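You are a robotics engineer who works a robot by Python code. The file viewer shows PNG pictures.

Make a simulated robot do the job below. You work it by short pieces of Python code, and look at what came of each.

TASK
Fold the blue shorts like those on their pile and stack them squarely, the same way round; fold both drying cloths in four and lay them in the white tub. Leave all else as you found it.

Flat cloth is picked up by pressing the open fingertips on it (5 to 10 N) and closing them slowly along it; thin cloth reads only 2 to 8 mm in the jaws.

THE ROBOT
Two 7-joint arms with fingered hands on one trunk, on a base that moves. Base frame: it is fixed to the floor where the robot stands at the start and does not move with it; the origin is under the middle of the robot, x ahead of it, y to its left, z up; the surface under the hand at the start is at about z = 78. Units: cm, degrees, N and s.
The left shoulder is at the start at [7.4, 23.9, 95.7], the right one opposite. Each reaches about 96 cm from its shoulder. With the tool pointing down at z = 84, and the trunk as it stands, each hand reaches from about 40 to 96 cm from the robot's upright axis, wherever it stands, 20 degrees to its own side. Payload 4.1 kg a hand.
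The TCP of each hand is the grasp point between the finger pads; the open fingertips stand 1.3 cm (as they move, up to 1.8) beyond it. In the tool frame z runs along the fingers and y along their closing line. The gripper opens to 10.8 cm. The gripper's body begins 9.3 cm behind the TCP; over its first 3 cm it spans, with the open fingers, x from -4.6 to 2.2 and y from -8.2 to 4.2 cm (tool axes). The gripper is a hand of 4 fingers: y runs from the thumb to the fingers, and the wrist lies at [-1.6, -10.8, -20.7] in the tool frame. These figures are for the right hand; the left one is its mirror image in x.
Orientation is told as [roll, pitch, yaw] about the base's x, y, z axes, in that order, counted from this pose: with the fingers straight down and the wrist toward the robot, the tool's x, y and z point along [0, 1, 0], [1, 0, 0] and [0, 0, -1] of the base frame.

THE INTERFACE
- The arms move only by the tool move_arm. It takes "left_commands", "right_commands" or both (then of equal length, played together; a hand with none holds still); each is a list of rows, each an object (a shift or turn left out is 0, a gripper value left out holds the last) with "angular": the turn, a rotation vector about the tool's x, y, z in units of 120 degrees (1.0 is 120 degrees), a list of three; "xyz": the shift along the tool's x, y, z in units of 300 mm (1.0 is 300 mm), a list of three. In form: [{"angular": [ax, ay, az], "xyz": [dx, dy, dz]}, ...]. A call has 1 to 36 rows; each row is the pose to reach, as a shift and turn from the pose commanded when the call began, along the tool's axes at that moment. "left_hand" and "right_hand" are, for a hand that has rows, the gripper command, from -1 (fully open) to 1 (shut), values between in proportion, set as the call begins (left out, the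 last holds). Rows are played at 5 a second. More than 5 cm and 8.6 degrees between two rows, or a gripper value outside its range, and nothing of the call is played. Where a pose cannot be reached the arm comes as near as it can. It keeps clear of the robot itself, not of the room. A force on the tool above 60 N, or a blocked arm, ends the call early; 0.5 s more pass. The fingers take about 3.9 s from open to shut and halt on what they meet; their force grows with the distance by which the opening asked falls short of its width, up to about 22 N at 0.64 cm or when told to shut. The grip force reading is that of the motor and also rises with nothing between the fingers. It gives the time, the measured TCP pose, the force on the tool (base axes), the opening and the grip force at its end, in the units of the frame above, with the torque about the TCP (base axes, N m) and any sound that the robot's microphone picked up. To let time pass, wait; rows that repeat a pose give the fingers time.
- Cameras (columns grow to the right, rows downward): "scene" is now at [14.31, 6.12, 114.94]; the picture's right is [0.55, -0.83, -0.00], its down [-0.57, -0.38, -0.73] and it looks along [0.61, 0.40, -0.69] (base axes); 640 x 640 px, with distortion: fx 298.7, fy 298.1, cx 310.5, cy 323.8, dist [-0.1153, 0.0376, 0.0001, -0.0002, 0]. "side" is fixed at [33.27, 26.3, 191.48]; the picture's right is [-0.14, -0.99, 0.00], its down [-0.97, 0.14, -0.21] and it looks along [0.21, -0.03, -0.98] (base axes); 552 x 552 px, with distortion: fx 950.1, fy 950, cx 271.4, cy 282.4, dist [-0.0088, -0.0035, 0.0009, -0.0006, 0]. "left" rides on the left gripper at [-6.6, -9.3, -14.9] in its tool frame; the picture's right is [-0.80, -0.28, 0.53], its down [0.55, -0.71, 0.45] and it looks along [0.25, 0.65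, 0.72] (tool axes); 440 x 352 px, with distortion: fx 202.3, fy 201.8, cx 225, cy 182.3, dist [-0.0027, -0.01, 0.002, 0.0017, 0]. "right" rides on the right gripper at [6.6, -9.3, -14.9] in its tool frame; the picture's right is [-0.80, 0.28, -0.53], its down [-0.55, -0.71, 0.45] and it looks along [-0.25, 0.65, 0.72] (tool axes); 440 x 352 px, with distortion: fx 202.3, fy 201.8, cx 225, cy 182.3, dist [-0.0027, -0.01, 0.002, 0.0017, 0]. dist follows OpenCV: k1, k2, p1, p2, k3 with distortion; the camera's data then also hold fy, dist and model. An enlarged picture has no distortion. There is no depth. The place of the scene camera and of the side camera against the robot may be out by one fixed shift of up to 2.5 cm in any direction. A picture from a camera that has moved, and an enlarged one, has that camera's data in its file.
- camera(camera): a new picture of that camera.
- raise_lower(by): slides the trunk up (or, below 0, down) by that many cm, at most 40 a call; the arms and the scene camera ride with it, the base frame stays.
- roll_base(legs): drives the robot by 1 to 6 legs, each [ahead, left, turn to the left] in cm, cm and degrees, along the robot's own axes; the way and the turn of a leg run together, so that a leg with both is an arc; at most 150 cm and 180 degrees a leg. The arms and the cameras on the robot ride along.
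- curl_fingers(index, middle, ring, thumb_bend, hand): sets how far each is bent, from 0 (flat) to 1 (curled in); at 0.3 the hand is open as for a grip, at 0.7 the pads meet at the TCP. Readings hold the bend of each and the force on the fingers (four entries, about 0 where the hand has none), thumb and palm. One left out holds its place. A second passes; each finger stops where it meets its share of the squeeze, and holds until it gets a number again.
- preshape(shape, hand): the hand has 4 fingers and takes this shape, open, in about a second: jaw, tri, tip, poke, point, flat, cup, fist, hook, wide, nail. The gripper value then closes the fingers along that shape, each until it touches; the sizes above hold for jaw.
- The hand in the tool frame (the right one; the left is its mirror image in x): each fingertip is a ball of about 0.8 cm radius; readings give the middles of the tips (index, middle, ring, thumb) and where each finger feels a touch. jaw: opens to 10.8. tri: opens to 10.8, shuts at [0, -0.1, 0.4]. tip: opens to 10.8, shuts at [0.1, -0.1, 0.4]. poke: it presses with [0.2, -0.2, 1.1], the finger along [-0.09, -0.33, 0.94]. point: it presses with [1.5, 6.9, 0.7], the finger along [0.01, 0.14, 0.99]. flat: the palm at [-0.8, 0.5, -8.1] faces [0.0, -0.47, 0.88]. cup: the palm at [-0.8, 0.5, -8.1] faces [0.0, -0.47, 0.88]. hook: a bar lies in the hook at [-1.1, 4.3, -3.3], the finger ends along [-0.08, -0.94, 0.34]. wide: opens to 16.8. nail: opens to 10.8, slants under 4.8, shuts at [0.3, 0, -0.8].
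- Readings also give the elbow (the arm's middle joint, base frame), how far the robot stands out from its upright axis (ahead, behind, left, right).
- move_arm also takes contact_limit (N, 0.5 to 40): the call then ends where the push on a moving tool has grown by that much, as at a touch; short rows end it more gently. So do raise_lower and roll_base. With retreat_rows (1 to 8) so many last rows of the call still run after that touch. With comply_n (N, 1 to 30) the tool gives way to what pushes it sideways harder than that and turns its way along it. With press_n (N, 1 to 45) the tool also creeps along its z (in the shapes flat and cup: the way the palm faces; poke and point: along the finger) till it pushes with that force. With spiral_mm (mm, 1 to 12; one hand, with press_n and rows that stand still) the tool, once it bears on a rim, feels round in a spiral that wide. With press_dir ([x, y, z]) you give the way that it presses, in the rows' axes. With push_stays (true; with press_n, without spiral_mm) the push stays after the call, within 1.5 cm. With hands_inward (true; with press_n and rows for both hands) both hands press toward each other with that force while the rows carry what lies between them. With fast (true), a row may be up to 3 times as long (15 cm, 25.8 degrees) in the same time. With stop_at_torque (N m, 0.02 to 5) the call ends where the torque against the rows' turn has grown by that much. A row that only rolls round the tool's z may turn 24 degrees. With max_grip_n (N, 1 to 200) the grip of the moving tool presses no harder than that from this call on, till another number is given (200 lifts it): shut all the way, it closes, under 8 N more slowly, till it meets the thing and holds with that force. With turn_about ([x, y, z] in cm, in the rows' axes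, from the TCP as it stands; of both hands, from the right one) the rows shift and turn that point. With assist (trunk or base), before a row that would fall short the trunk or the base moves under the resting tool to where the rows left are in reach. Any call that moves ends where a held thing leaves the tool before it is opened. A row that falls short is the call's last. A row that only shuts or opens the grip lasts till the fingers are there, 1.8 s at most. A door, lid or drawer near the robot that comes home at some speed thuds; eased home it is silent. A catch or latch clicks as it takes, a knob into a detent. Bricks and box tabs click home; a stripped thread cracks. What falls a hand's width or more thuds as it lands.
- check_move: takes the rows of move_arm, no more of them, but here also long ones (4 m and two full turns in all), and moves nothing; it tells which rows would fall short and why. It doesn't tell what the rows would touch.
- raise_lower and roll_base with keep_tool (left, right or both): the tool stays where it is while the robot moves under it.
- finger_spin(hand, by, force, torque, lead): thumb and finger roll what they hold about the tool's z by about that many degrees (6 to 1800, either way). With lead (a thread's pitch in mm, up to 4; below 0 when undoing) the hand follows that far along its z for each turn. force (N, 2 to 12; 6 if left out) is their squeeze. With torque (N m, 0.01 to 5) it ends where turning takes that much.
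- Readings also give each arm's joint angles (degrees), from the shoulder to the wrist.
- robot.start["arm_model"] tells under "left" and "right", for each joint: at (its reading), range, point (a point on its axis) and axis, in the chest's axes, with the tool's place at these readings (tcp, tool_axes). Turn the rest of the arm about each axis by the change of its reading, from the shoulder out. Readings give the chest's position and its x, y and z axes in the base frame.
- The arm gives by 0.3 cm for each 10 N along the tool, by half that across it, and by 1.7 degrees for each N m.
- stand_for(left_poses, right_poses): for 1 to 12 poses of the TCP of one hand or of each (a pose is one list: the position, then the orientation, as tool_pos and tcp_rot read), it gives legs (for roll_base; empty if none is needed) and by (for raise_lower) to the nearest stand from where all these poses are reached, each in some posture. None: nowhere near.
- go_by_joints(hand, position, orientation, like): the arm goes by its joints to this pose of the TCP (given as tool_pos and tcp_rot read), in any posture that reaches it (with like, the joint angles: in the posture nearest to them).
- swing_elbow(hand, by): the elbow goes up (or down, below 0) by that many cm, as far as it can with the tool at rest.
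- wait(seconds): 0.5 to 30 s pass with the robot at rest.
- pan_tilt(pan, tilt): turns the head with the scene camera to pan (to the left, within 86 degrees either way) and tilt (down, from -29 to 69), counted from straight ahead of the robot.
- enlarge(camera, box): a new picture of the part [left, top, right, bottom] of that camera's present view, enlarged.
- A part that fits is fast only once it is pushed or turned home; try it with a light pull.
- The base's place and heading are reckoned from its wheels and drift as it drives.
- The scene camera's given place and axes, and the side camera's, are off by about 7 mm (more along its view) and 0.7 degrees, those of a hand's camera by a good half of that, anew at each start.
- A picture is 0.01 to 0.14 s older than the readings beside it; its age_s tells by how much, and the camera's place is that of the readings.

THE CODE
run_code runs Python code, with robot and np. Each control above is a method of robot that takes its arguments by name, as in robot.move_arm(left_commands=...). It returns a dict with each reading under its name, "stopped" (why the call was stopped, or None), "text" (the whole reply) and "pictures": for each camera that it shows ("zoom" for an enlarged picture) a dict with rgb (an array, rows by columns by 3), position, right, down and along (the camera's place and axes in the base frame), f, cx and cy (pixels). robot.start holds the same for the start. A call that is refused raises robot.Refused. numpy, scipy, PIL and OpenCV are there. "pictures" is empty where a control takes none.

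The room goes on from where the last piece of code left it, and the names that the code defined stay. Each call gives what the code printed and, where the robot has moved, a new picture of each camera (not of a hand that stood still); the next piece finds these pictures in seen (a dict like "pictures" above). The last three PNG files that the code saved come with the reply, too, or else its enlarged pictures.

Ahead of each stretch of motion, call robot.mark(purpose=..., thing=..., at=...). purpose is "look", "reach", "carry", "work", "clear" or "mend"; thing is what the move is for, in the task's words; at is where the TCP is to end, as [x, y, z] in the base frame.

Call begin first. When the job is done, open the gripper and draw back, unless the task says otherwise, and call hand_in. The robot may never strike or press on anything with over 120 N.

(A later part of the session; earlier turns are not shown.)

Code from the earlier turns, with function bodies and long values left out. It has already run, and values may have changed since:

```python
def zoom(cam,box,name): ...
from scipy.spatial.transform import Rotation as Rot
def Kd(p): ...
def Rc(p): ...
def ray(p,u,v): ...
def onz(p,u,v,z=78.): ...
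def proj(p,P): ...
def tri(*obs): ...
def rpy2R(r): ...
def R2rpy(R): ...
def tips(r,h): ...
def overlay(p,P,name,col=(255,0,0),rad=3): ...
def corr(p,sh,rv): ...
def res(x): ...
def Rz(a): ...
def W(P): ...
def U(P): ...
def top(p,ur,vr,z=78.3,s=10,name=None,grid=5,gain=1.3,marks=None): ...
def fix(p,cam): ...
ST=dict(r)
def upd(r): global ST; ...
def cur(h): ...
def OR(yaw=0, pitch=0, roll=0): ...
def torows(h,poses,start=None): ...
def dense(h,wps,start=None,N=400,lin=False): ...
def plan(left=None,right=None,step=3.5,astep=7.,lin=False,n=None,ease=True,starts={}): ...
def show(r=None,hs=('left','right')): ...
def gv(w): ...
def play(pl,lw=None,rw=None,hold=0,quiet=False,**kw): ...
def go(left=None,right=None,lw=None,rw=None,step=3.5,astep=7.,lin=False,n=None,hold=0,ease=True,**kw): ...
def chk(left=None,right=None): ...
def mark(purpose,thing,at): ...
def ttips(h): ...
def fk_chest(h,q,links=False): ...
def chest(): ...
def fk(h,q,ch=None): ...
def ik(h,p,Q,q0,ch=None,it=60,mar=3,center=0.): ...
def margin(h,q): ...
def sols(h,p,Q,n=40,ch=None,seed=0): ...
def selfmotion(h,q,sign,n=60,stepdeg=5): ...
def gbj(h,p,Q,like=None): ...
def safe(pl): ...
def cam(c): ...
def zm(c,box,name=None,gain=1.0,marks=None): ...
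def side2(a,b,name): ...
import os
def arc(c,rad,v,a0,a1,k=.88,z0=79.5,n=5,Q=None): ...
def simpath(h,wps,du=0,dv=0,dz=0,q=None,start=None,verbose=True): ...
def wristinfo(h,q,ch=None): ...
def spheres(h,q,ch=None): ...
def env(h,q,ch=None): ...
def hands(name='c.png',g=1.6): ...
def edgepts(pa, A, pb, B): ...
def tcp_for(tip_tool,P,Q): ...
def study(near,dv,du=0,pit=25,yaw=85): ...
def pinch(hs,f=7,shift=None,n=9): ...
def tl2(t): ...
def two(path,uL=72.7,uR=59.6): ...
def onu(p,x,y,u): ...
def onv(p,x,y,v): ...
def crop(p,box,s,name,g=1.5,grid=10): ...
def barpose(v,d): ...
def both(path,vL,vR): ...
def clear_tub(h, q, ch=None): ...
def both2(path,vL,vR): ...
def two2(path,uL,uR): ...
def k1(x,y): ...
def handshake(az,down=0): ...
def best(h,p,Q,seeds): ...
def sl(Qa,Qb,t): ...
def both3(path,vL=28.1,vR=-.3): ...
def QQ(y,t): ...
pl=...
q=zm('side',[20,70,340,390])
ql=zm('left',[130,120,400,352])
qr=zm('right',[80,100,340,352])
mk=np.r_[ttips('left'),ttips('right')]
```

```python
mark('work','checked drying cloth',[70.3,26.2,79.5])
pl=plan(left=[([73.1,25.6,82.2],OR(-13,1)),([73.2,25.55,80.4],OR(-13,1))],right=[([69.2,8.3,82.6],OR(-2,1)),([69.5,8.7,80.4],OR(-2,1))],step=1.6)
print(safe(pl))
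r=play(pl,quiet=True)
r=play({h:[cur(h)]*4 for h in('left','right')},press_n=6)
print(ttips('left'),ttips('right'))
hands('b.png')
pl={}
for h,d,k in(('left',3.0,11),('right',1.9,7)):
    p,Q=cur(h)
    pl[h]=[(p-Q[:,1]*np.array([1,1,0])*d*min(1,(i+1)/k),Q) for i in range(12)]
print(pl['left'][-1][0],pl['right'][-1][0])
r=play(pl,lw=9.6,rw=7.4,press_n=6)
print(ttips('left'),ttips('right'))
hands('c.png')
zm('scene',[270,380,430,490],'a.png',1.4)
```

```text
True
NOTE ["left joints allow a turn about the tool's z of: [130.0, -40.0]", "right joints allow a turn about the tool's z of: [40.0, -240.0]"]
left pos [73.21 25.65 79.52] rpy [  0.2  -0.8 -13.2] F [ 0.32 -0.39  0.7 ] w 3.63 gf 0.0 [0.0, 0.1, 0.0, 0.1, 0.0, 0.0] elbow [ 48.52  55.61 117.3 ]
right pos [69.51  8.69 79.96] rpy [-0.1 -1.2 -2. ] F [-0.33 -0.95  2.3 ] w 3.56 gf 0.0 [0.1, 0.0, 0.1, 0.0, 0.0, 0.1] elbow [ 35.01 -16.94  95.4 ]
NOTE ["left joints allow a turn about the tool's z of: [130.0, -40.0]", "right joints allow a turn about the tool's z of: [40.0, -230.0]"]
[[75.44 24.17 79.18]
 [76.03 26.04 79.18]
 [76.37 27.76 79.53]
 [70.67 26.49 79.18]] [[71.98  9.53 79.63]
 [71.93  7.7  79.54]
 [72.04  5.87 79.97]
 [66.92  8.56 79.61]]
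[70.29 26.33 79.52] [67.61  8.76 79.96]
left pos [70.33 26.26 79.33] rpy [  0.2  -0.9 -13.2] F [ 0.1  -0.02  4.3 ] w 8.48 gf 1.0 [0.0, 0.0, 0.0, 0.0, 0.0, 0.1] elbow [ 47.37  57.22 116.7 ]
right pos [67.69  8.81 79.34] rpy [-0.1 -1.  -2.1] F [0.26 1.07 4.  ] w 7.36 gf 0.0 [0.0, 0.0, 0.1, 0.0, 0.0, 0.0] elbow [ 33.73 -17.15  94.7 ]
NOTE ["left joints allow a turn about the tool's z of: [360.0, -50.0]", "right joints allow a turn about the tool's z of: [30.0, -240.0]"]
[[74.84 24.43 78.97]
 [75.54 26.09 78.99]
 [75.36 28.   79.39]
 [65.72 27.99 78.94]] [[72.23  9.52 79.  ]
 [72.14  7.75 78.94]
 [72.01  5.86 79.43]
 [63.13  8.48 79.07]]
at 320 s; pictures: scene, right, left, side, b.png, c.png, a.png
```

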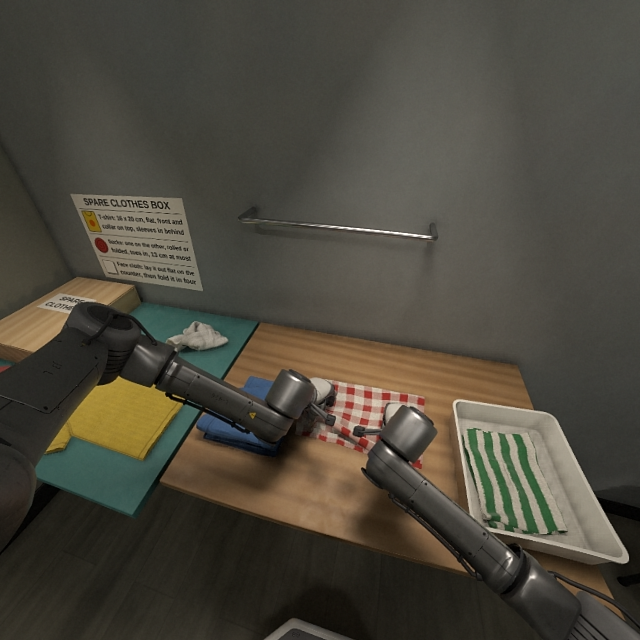

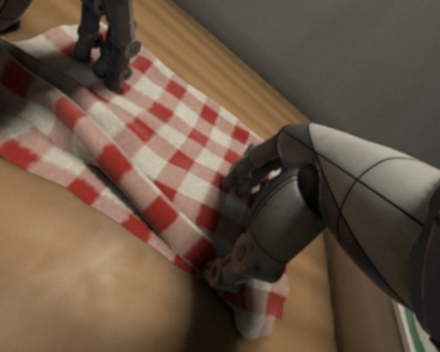

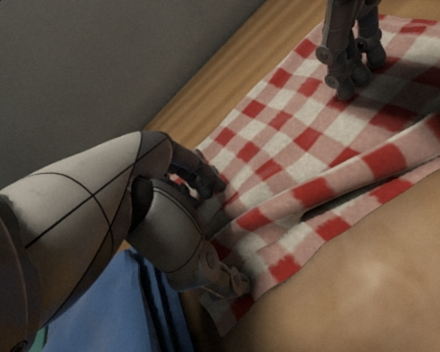

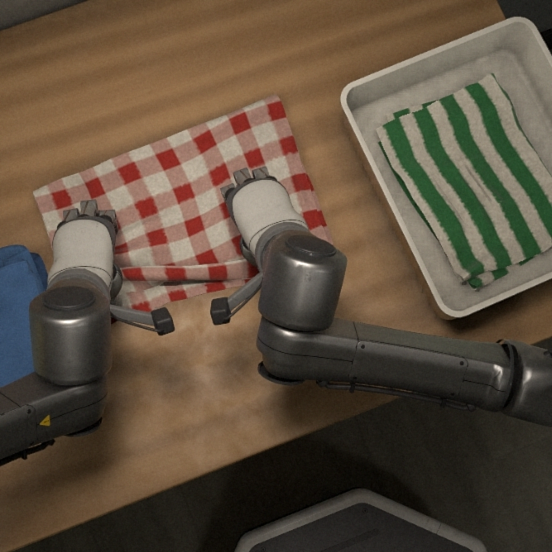

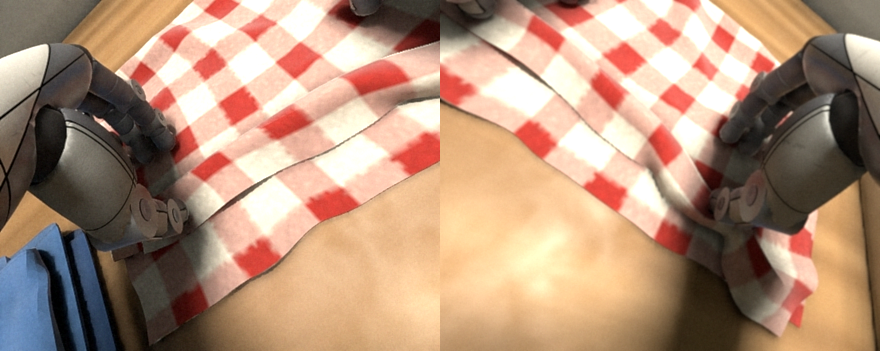

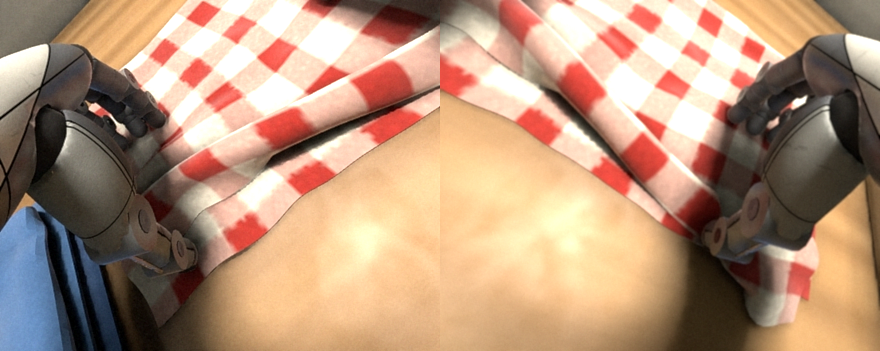

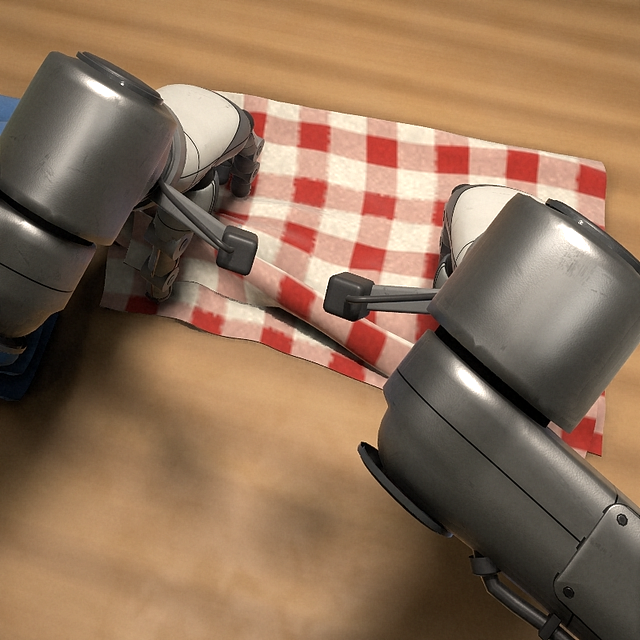

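```python
q=zm('side',[10,70,350,410])
mk=np.r_[ttips('left'),ttips('right')]
top(q,(55,95),(-8,38),z=78.8,s=18,name='a.png',marks=mk)
ql=zm('left',[130,100,440,352]);qr=zm('right',[20,100,340,352])
top(ql,(58,80),(12,36),z=79.0,s=26,name='_a.png',marks=mk,gain=1.8);top(qr,(58,80),(-5,19),z=79.0,s=26,name='_b.png',marks=mk,gain=1.8);side2('_a.png','_b.png','b.png')
zm('scene',[285,390,355,460],'_a.png',1.8);zm('right',[150,160,330,340],'_b.png',2.0);side2('_a.png','_b.png','c.png');os.remove('_a.png');os.remove('_b.png')
```

```text
at 320 s; pictures: a.png, b.png, c.png
```

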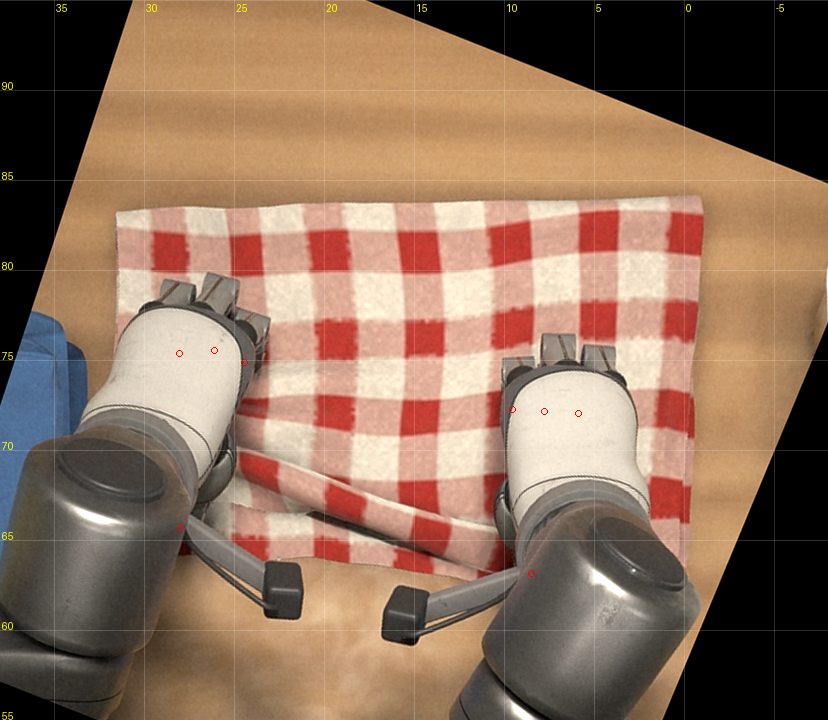

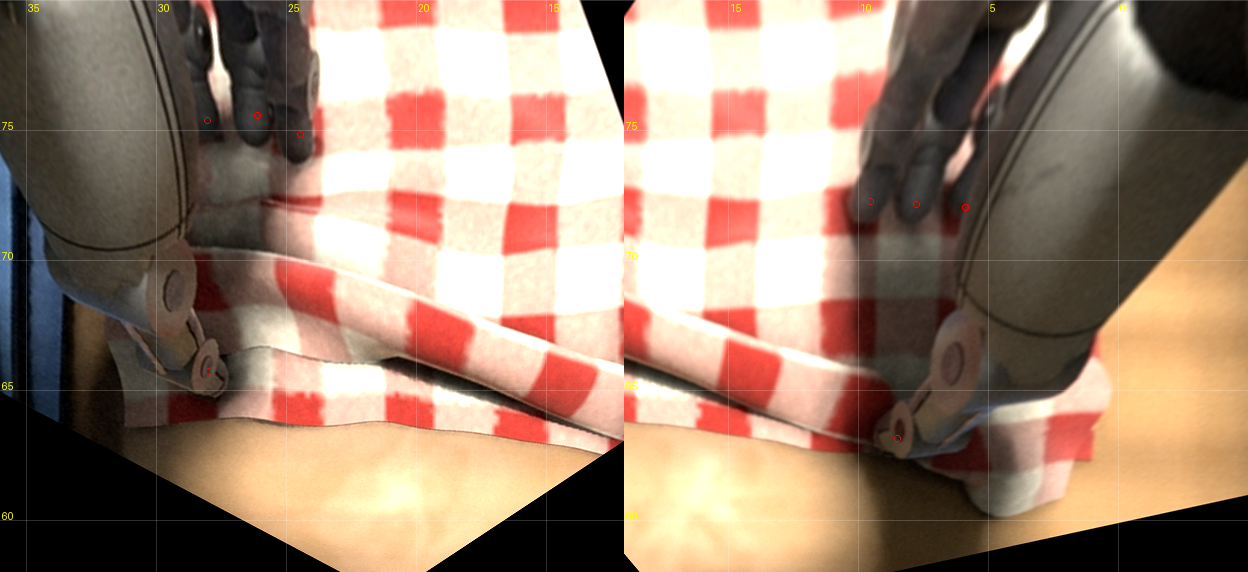

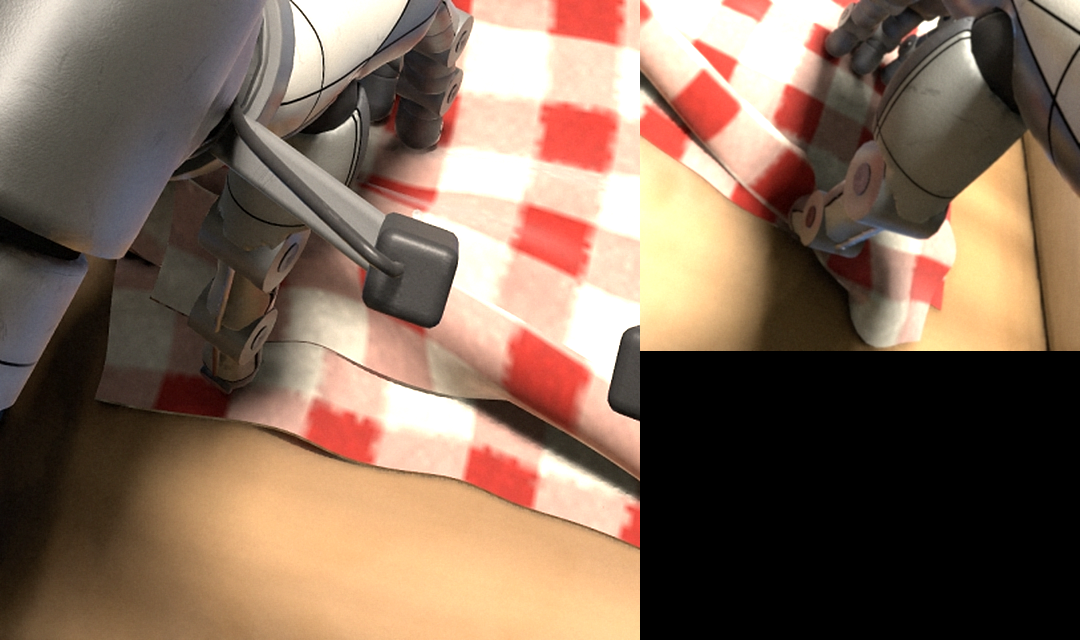

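```python
ps=cam('side')
top(ps,(30,90),(-10,40),z=78.0,s=14,name='a.png')
def slide_path(h,du,dv,pitch1,dyaw,n,k0):
    p,Q=cur(h);T=ttips(h);tip=(T[0]+T[1])/2;tl=Q.T@(tip-p)
    w=np.ones(n);w[0]=w[-1]=.4;w[1]=w[-2]=.75;s=np.cumsum(w)/w.sum()
    out=[]
    for x in s:
        a=np.clip((x-k0[0])/(k0[1]-k0[0]),0,1)
        Qn=Rz(dyaw*x)@Q@Rot.from_euler('x',-pitch1*a,degrees=True).as_matrix()
        out.append((tip+np.array([du,dv,0])*x-Qn@tl,Qn))
    return out
pl=dict(left=slide_path('left',-29.3,-0.6,-11,6,20,(0.7,1)),right=slide_path('right',-26.6,-0.3,-11,6,20,(0.7,1)))
print(pl['left'][-1][0],pl['right'][-1][0])
r=robot.check_move(left_commands=torows('left',pl['left']),right_commands=torows('right',pl['right']));print(r['text'])
print(ST['text'])
```

```text
[41.11 25.12 80.27] [41.25  8.05 80.19]
every row is in reach
left fingertips at the last pose, as now bent (base frame): [[38.8, 33.8, 78.9], [38.9, 35.6, 78.9], [38.2, 37.3, 79.4], [29.2, 34.1, 80.7]]
right fingertips at the last pose, as now bent (base frame): [[42.1, 19.6, 78.8], [42.6, 17.8, 78.8], [43.3, 16.1, 79.2], [34.0, 15.6, 80.6]]
t: 6.4
left_tool_pos: [36.51, 74.61, 113.68]
left_tcp_rot: [-0.1, 0.2, 13.4]
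left_ft_force: [0.6, 0.7, -0.4]
left_moment: [-0.22, -0.19, 0.06]
left_width: 10.77
left_finger_force: 0.0
left_shape: jaw
left_bend: [0.3, 0.3, 0.3, 0.3]
left_finger forces: [0.0, 0.0, 0.0, 0.0, 0.0, 0.0]
left_fingertips: [[-0.83, 6.16, 0.3], [0.98, 6.2, 0.36], [2.75, 6.17, -0.03], [0.62, -6.06, 0.24]]
left_joint angles: [10.1, 85.6, 25.9, 128.9, 84.7, -92.2, 39.3]
left_elbow: [-1.9, 80.7, 114.8]
right_tool_pos: [55.06, 31.33, 119.62]
right_tcp_rot: [-0.1, 0.1, 13.3]
right_ft_force: [0.0, 0.6, -0.4]
right_moment: [-0.02, 0.04, 0.15]
right_width: 10.79
right_finger_force: 0.1
right_shape: jaw
right_bend: [0.3, 0.3, 0.3, 0.3]
right_finger forces: [0.0, 0.0, 0.0, 0.0, 0.1, 0.0]
right_fingertips: [[0.91, 6.07, 0.36], [-1.05, 6.19, 0.42], [-2.75, 6.24, -0.02], [-0.73, -6.06, 0.22]]
right_joint angles: [107.4, 43.9, -62.1, 96.2, -101.2, 97.1, -106.0]
right_elbow: [49.6, -5.3, 134.3]
trunk travel left (down, up): [-66.4, 27.6]
robot x, y, heading: [0.8, 16.94, 13.5]
stands out: [64.0, 29.0, 70.0, 40.0]
chest position: [0.8, 17.84, 115.68]
chest axes: [[0.9726, 0.2324, -0.0034], [-0.2324, 0.9726, -0.0018], [0.0029, 0.0025, 1.0]]
head pan, tilt: [15.1, 37.9]
at 320 s; pictures: scene, side, a.png
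```

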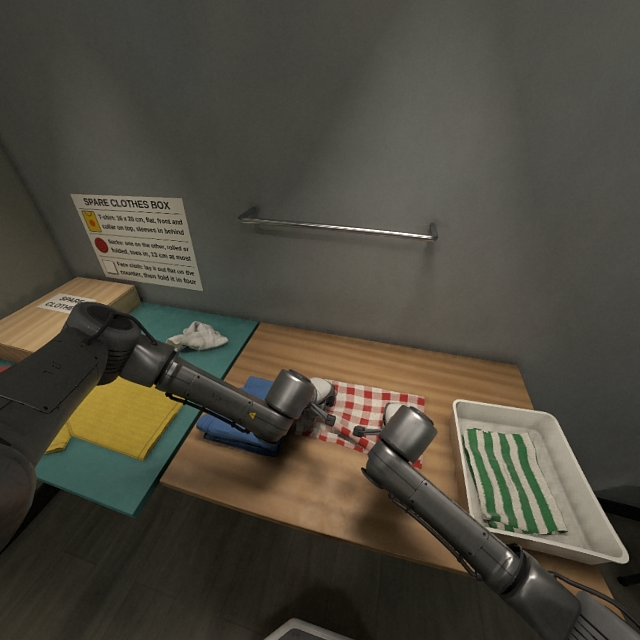

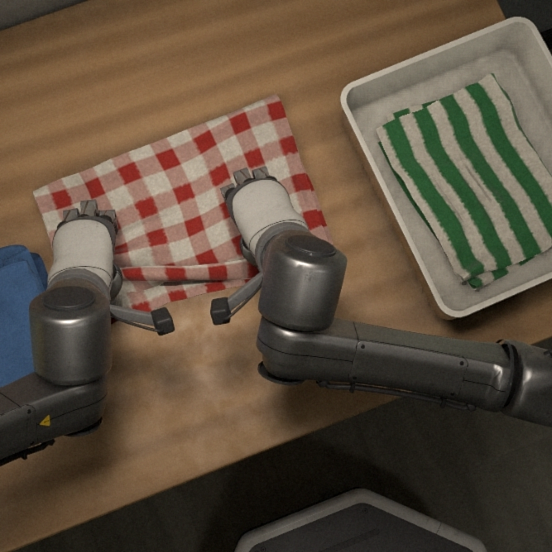

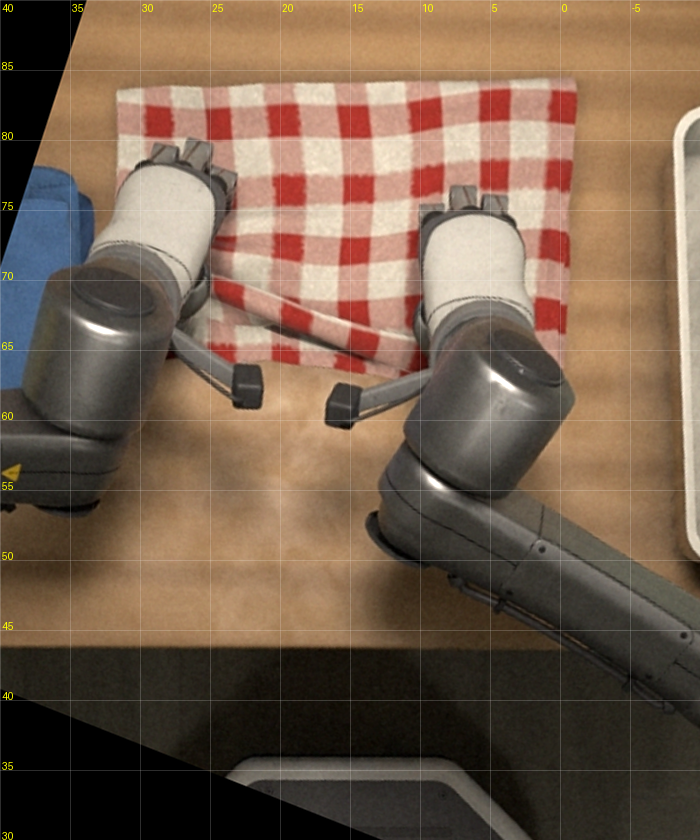

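```python
pl=dict(left=slide_path('left',-29.2,-0.1,-11,9,20,(0.7,1)),right=slide_path('right',-26.6,-0.3,-11,9,20,(0.7,1)))
print(safe(pl))
mark('mend','checked drying cloth',pl['left'][-1][0])
r=play(pl,hold=2,press_n=6)
print(ttips('left'),ttips('right'))
hands('b.png')
ps=cam('side');top(ps,(30,70),(-10,40),z=78.5,s=16,name='a.png',marks=np.r_[ttips('left'),ttips('right')])
```

```text
True
left pos [41.26 25.34 80.24] rpy [ 0.2  9.3 -4.3] F [2.49 0.53 6.2 ] w 9.65 gf 0.0 [0.1, 0.0, 0.1, 0.0, 0.1, 0.0] elbow [ 38.02  60.7  106.4 ]
right pos [41.3   7.82 80.06] rpy [-0.3  9.3  6.7] F [2.71 0.17 5.6 ] w 7.29 gf 0.1 [0.0, 0.1, 0.0, 0.0, 0.1, 0.0] elbow [ 16.98 -21.35  90.9 ]
NOTE ["left joints allow a turn about the tool's z of: [270.0, -30.0]", "right joints allow a turn about the tool's z of: [30.0, -330.0]"]
[[46.59 24.   78.87]
 [46.59 26.05 78.94]
 [46.95 27.7  79.33]
 [35.8  26.45 80.86]] [[45.42  9.09 78.82]
 [45.65  7.44 78.95]
 [45.97  5.56 79.37]
 [36.95  6.8  80.59]]
at 325 s; pictures: scene, right, left, side, b.png, a.png
```

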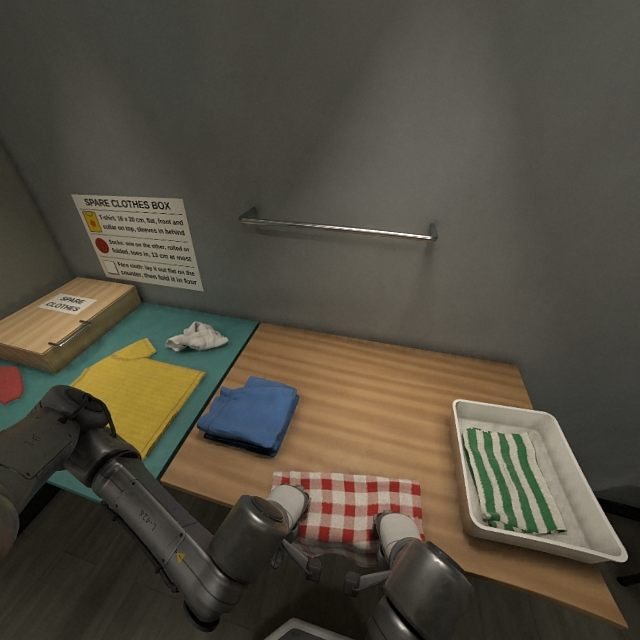

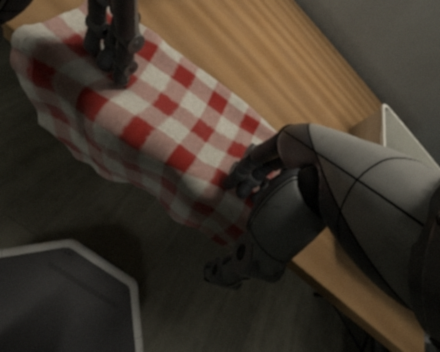

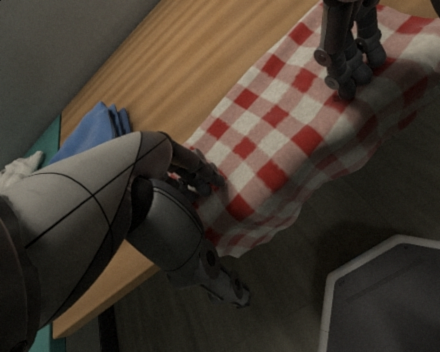

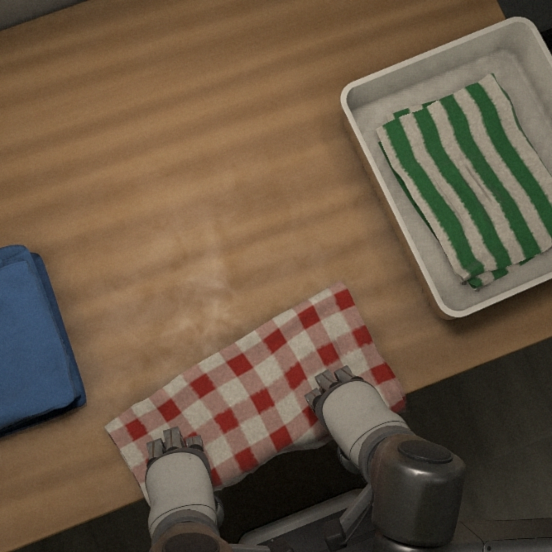

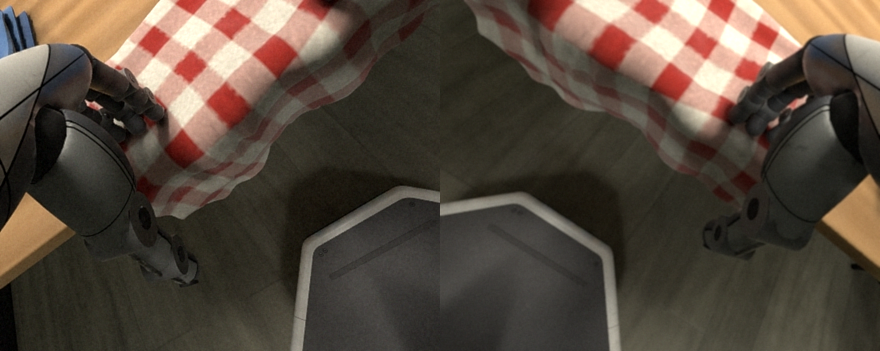

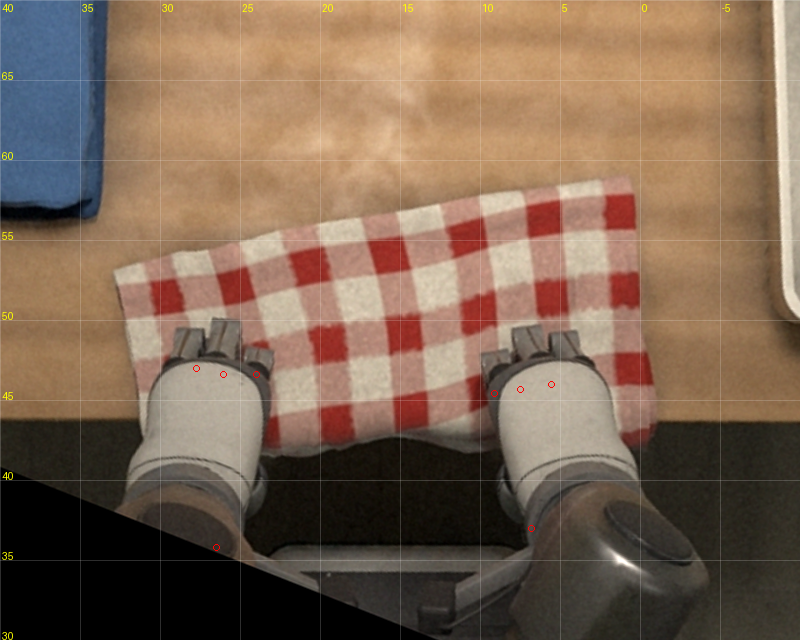

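```python
zm('left',[200,0,440,240],'_a.png',3.5);zm('right',[0,20,250,270],'_b.png',3.5);side2('_a.png','_b.png','a.png');os.remove('_a.png');os.remove('_b.png')
zm('scene',[265,450,435,620],'b.png',2.5)
```

```text
at 326 s; pictures: a.png, b.png
```

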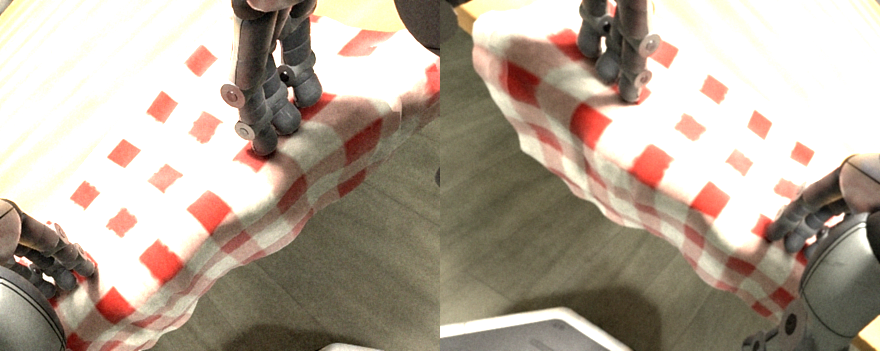

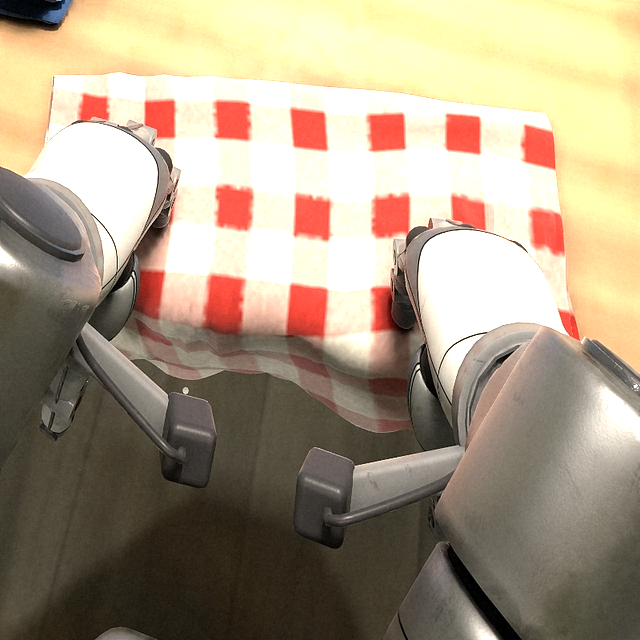

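```python
pl=dict(left=slide_path('left',22.5,-2.6,0,-9,20,(0,1)),right=slide_path('right',19.9,-2.4,0,-9,20,(0,1)))
print(safe(pl))
mark('mend','checked drying cloth',pl['left'][-1][0])
r=play(pl,hold=1,press_n=6)
print(ttips('left'),ttips('right'))
hands('b.png')
ps=cam('side');top(ps,(45,85),(-10,40),z=78.5,s=16,name='a.png',marks=np.r_[ttips('left'),ttips('right')])
```

```text
True
left pos [63.8  23.61 80.27] rpy [  0.1   9.4 -13.2] F [-3.47 -0.3   9.1 ] w 9.74 gf 0.1 [0.0, 0.0, 0.0, 0.0, 0.0, 0.0] elbow [ 45.52  57.25 112.7 ]
right pos [61.04  6.14 80.04] rpy [-0.3  9.3 -2. ] F [-2.62  0.22  9.6 ] w 7.25 gf 0.0 [0.0, 0.0, 0.0, 0.0, 0.0, 0.0] elbow [ 29.7  -17.21  92.8 ]
NOTE ["left joints allow a turn about the tool's z of: [50.0, -40.0]", "right joints allow a turn about the tool's z of: [30.0, -240.0]"]
[[68.86 21.53 79.  ]
 [69.37 23.4  78.91]
 [69.79 25.06 79.35]
 [58.58 25.55 80.9 ]] [[65.46  6.79 78.87]
 [65.32  5.   78.95]
 [65.32  3.2  79.35]
 [56.59  5.79 80.57]]
at 331 s; pictures: scene, right, left, side, b.png, a.png
```

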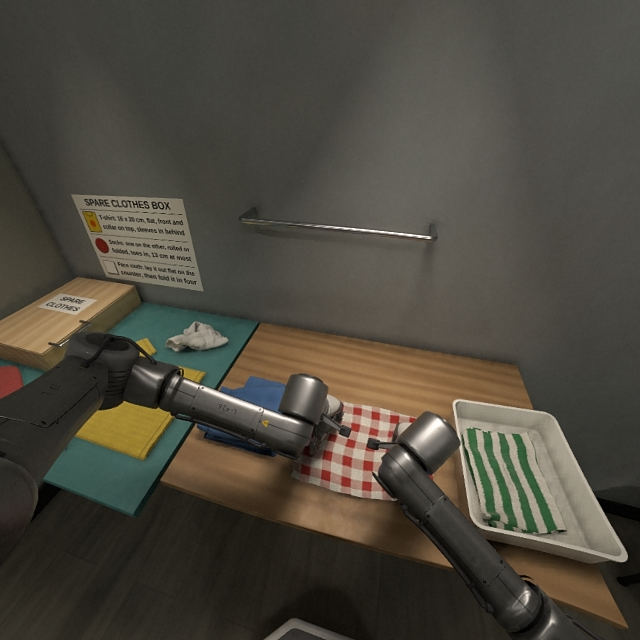

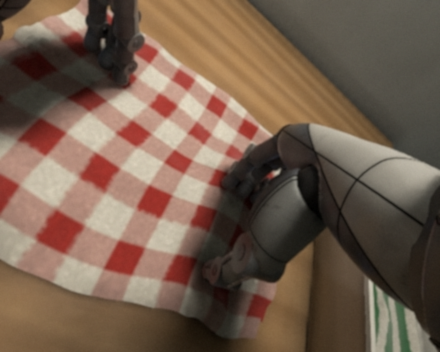

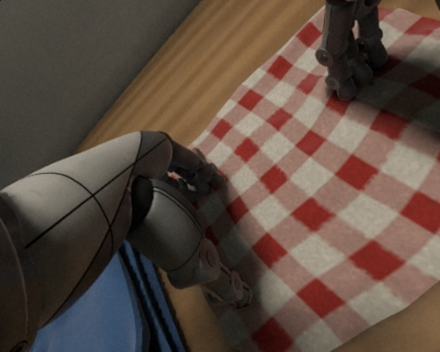

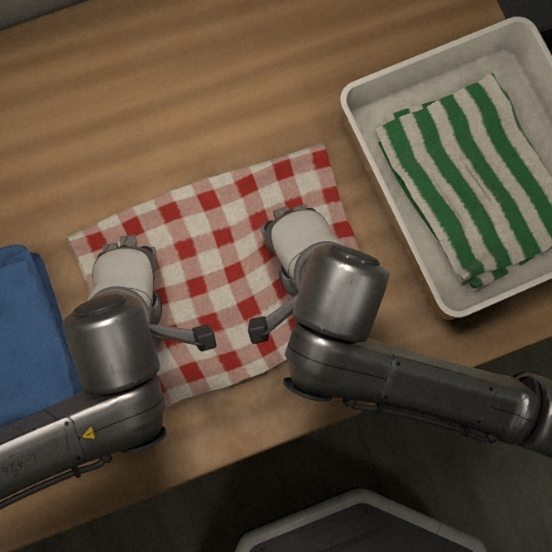

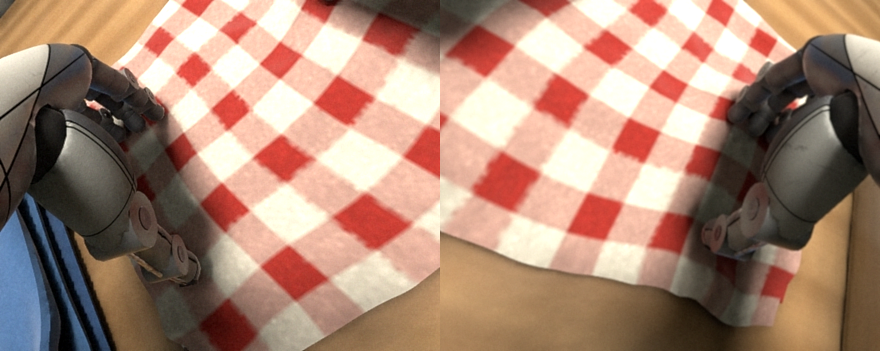

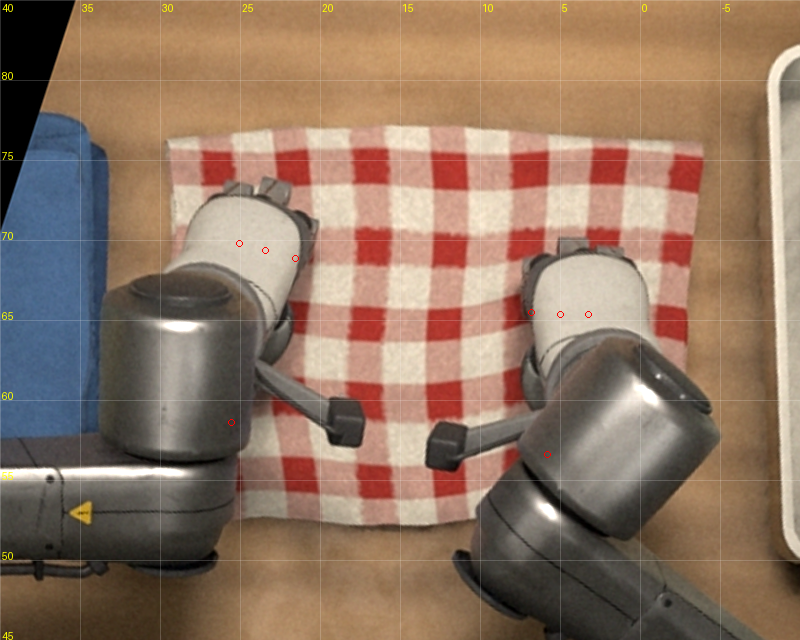

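```python
ql=zm('left',[130,100,440,352]);qr=zm('right',[20,100,340,352])
ql=cam('left');qr=cam('right')
top(ql,(48,72),(10,34),z=78.6,s=24,name='_a.png',gain=2.0);top(qr,(48,72),(-8,16),z=78.6,s=24,name='_b.png',gain=2.0);side2('_a.png','_b.png','a.png');os.remove('_a.png');os.remove('_b.png')
pc=zm('scene',[270,380,440,550]);top(pc,(48,82),(-8,34),z=78.6,s=18,name='b.png',gain=1.6)
print({k:v for k,v in ST.items() if 'joint' in k or 'robot' in k or 'chest' in k})
```

```text
{'left_joint angles': [54.4, 43.6, -89.5, 110.0, 27.0, -63.3, 83.1], 'right_joint angles': [19.1, 15.6, -45.3, 107.2, 2.1, -91.7, 53.9], 'robot x, y, heading': [4.04, 15.66, 13.1], 'chest position': [4.26, 15.47, 127.45], 'chest axes': [[0.9731, 0.2304, -0.0014], [-0.2304, 0.9731, -0.0005], [0.0013, 0.0008, 1.0]], "left joints allow a turn about the tool's z of": [50.0, -40.0], "right joints allow a turn about the tool's z of": [30.0, -240.0]}
at 331 s; pictures: a.png, b.png
```

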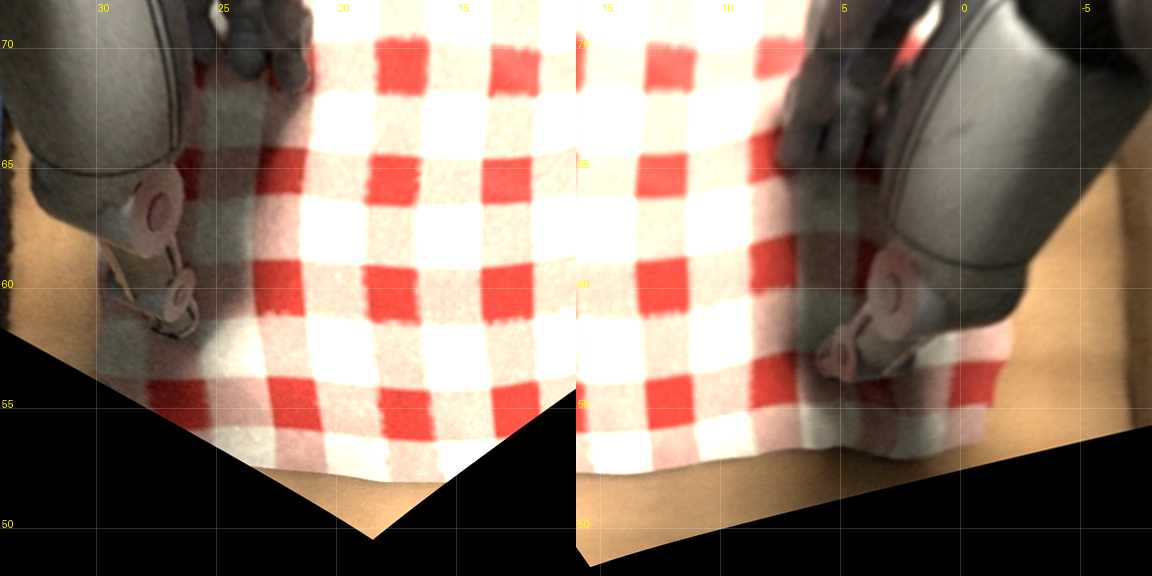

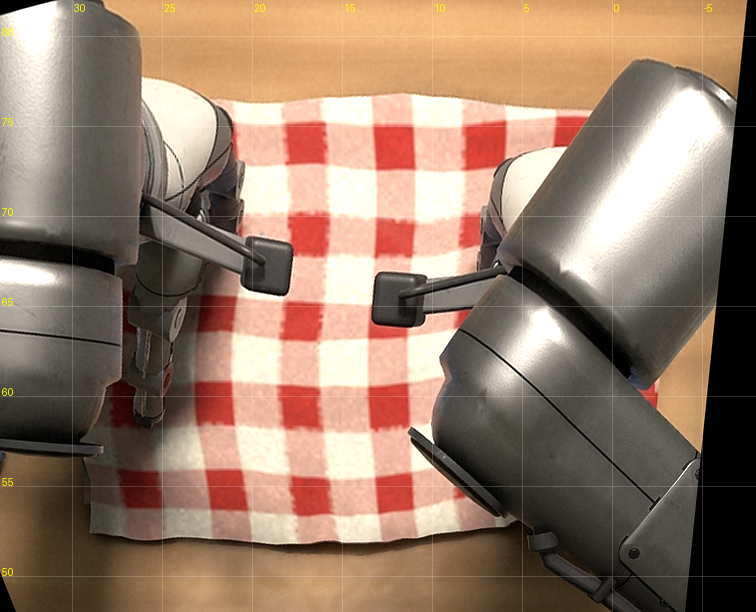

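```python
uL,uR=73.4,58.0
wl=[([64.5,23,83.3],OR(-18,-7)),([71.5,16,84.5],OR(-62,0)),([uL,12.9,82.8],OR(-85,1))]
wr=[([60.6,6.3,83.1],OR(4,-7)),([58.2,10.5,84.5],OR(60,0)),([uR,13.4,82.8],OR(86,1))]
qL=simpath('left',wl);qR=simpath('right',wr)
print(env('right',qR),clear_tub('right',qR),env('left',qL))
pl=plan(left=wl,right=wr,step=3,astep=7.5);print(len(pl['left']),safe(pl))
# later: base to (13,1), then into the tub
path=[(-7,95.5,4),(-12.5,93.5,8),(-17,90,10),(-21,86,8),(-24.5,82.3,5)]
t=two2(path,uL,uR)
c,C=chest();print(c)
for du,dv in((5.4,-13.3),(5.4,-16),(3,-16)):
    q1=simpath('left',t['left'],du,dv,0,q=qL,start=(np.array([uL+du,12.9+dv,95.5]),OR(-85,1)),verbose=False);print(q1.round(0))
    q2=simpath('right',t['right'],du,dv,0,q=qR,start=(np.array([uR+du,13.4+dv,95.5]),OR(86,1)),verbose=False)
    ch=(c+np.array([du,dv,0]),C);print(q2.round(0),clear_tub('right',q2,ch),fk('right',q2,ch)[2][3].round(0))
```

```text
[64. 23. 83.] [ 41.  40. -68. 112.  26. -72.  63.] e 0.00 elbow [ 41.  57. 106.]
    [71. 16. 84.] [ 52.  35. -68.  95.  56. -47.   8.] e 0.00 elbow [ 46.  53. 110.]
    [73. 13. 83.] [ 54.  25. -59.  77.  80. -56. -37.] e 0.00 elbow [ 48.  46. 109.]
left du 0 dv 0 dz 0 worst 0.00 margin 32
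    [61.  6. 83.] [ 28.  28. -58. 114.  12. -89.  65.] e 0.00 elbow [ 35. -24.  98.]
    [58. 10. 84.] [ 40.  42. -69. 119.  35. -55.  26.] e 0.00 elbow [ 40. -31. 106.]
    [58. 13. 83.] [ 45.  38. -70. 111.  62. -50. -11.] e 0.00 elbow [ 43. -28. 107.]
right du 0 dv 0 dz 0 worst 0.00 margin 24
umax 65 zmin 89 97.9 umax 80 zmin 89
14 True
[  7.75  14.05 127.45]
left du 5.4 dv -13.3 dz 0 worst 0.00 margin 17
[ 66.  -6. -69.  51.  72. -52. -22.]
right du 5.4 dv -13.3 dz 0 worst 0.00 margin 9
[ 19.  65. -44. 119.  89. -51. -49.] 87.9 [ 32. -56. 111.]
left du 5.4 dv -16 dz 0 worst 0.00 margin 22
[ 64.  -1. -70.  59.  70. -53. -20.]
right du 5.4 dv -16 dz 0 worst 0.00 margin 10
[ 22.  63. -48. 120.  85. -49. -44.] 87.9 [ 33. -58. 111.]
left du 3 dv -16 dz 0 worst 0.00 margin 19
[ 66.  -4. -66.  49.  74. -53. -28.]
right du 3 dv -16 dz 0 worst 0.00 margin 14
[ 24.  61. -47. 116.  87. -51. -46.] 87.9 [ 32. -57. 110.]
at 331 s; pictures: scene, side
```

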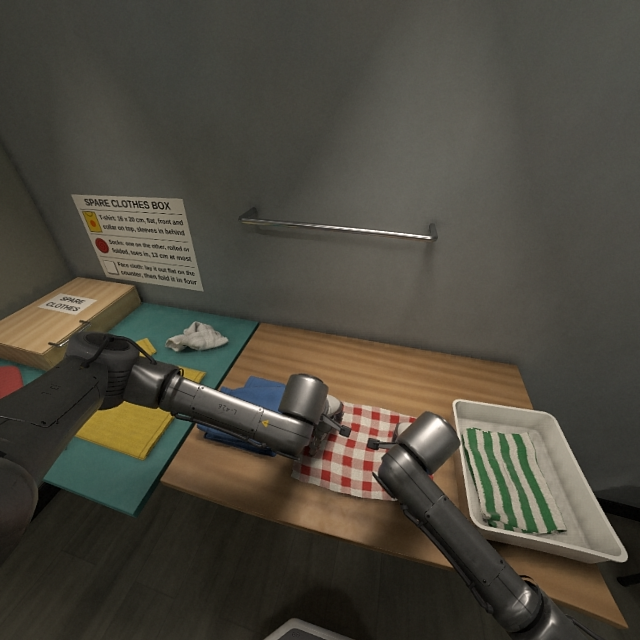

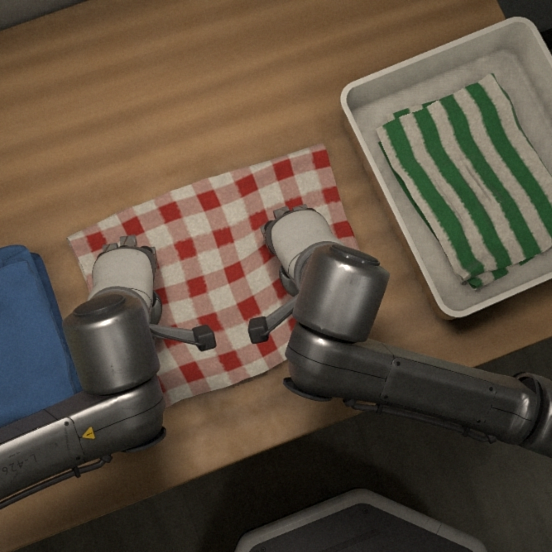

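```python
mark('reach','checked drying cloth',[uL,12.9,80])
r=play(pl,lw=6,rw=6)
print(ttips('left'),ttips('right'))
mk=np.r_[ttips('left'),ttips('right')]
ps=cam('side');top(ps,(45,85),(-10,40),z=78.5,s=16,name='a.png',marks=mk)
ql=cam('left');qr=cam('right')
top(ql,(48,82),(-6,32),z=78.6,s=16,name='_a.png',gain=1.8,marks=mk);top(qr,(48,82),(-6,32),z=78.6,s=16,name='_b.png',gain=1.8,marks=mk);side2('_a.png','_b.png','b.png');os.remove('_a.png');os.remove('_b.png')
pc=zm('scene',[270,380,440,550]);top(pc,(48,82),(-8,34),z=78.6,s=18,name='c.png',gain=1.6,marks=mk)
```

```text
left pos [73.54 12.95 82.29] rpy [ -0.8  -0.7 -85.2] F [ 0.49 -0.12 -0.1 ] w 6.08 gf 0.1 [0.1, 0.0, 0.0, 0.0, 0.0, 0.0] elbow [ 53.2   45.54 120.2 ]
right pos [58.16 13.31 82.47] rpy [ 0.7 -0.8 85.8] F [-0.48 -0.3   2.3 ] w 6.03 gf 0.1 [0.0, 0.1, 0.0, 0.0, 0.0, 0.1] elbow [ 39.03 -25.93 101.9 ]
NOTE ["left joints allow a turn about the tool's z of: [50.0, -10.0]", "right joints allow a turn about the tool's z of: [120.0, -80.0]"]
[[73.02  9.05 81.91]
 [74.83  9.27 81.97]
 [76.66  9.31 82.27]
 [73.54 16.76 81.94]] [[57.56 17.   82.15]
 [59.32 17.05 82.08]
 [61.14 16.89 82.45]
 [58.29  9.53 82.04]]
at 335 s; pictures: scene, right, left, side, a.png, b.png, c.png
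```

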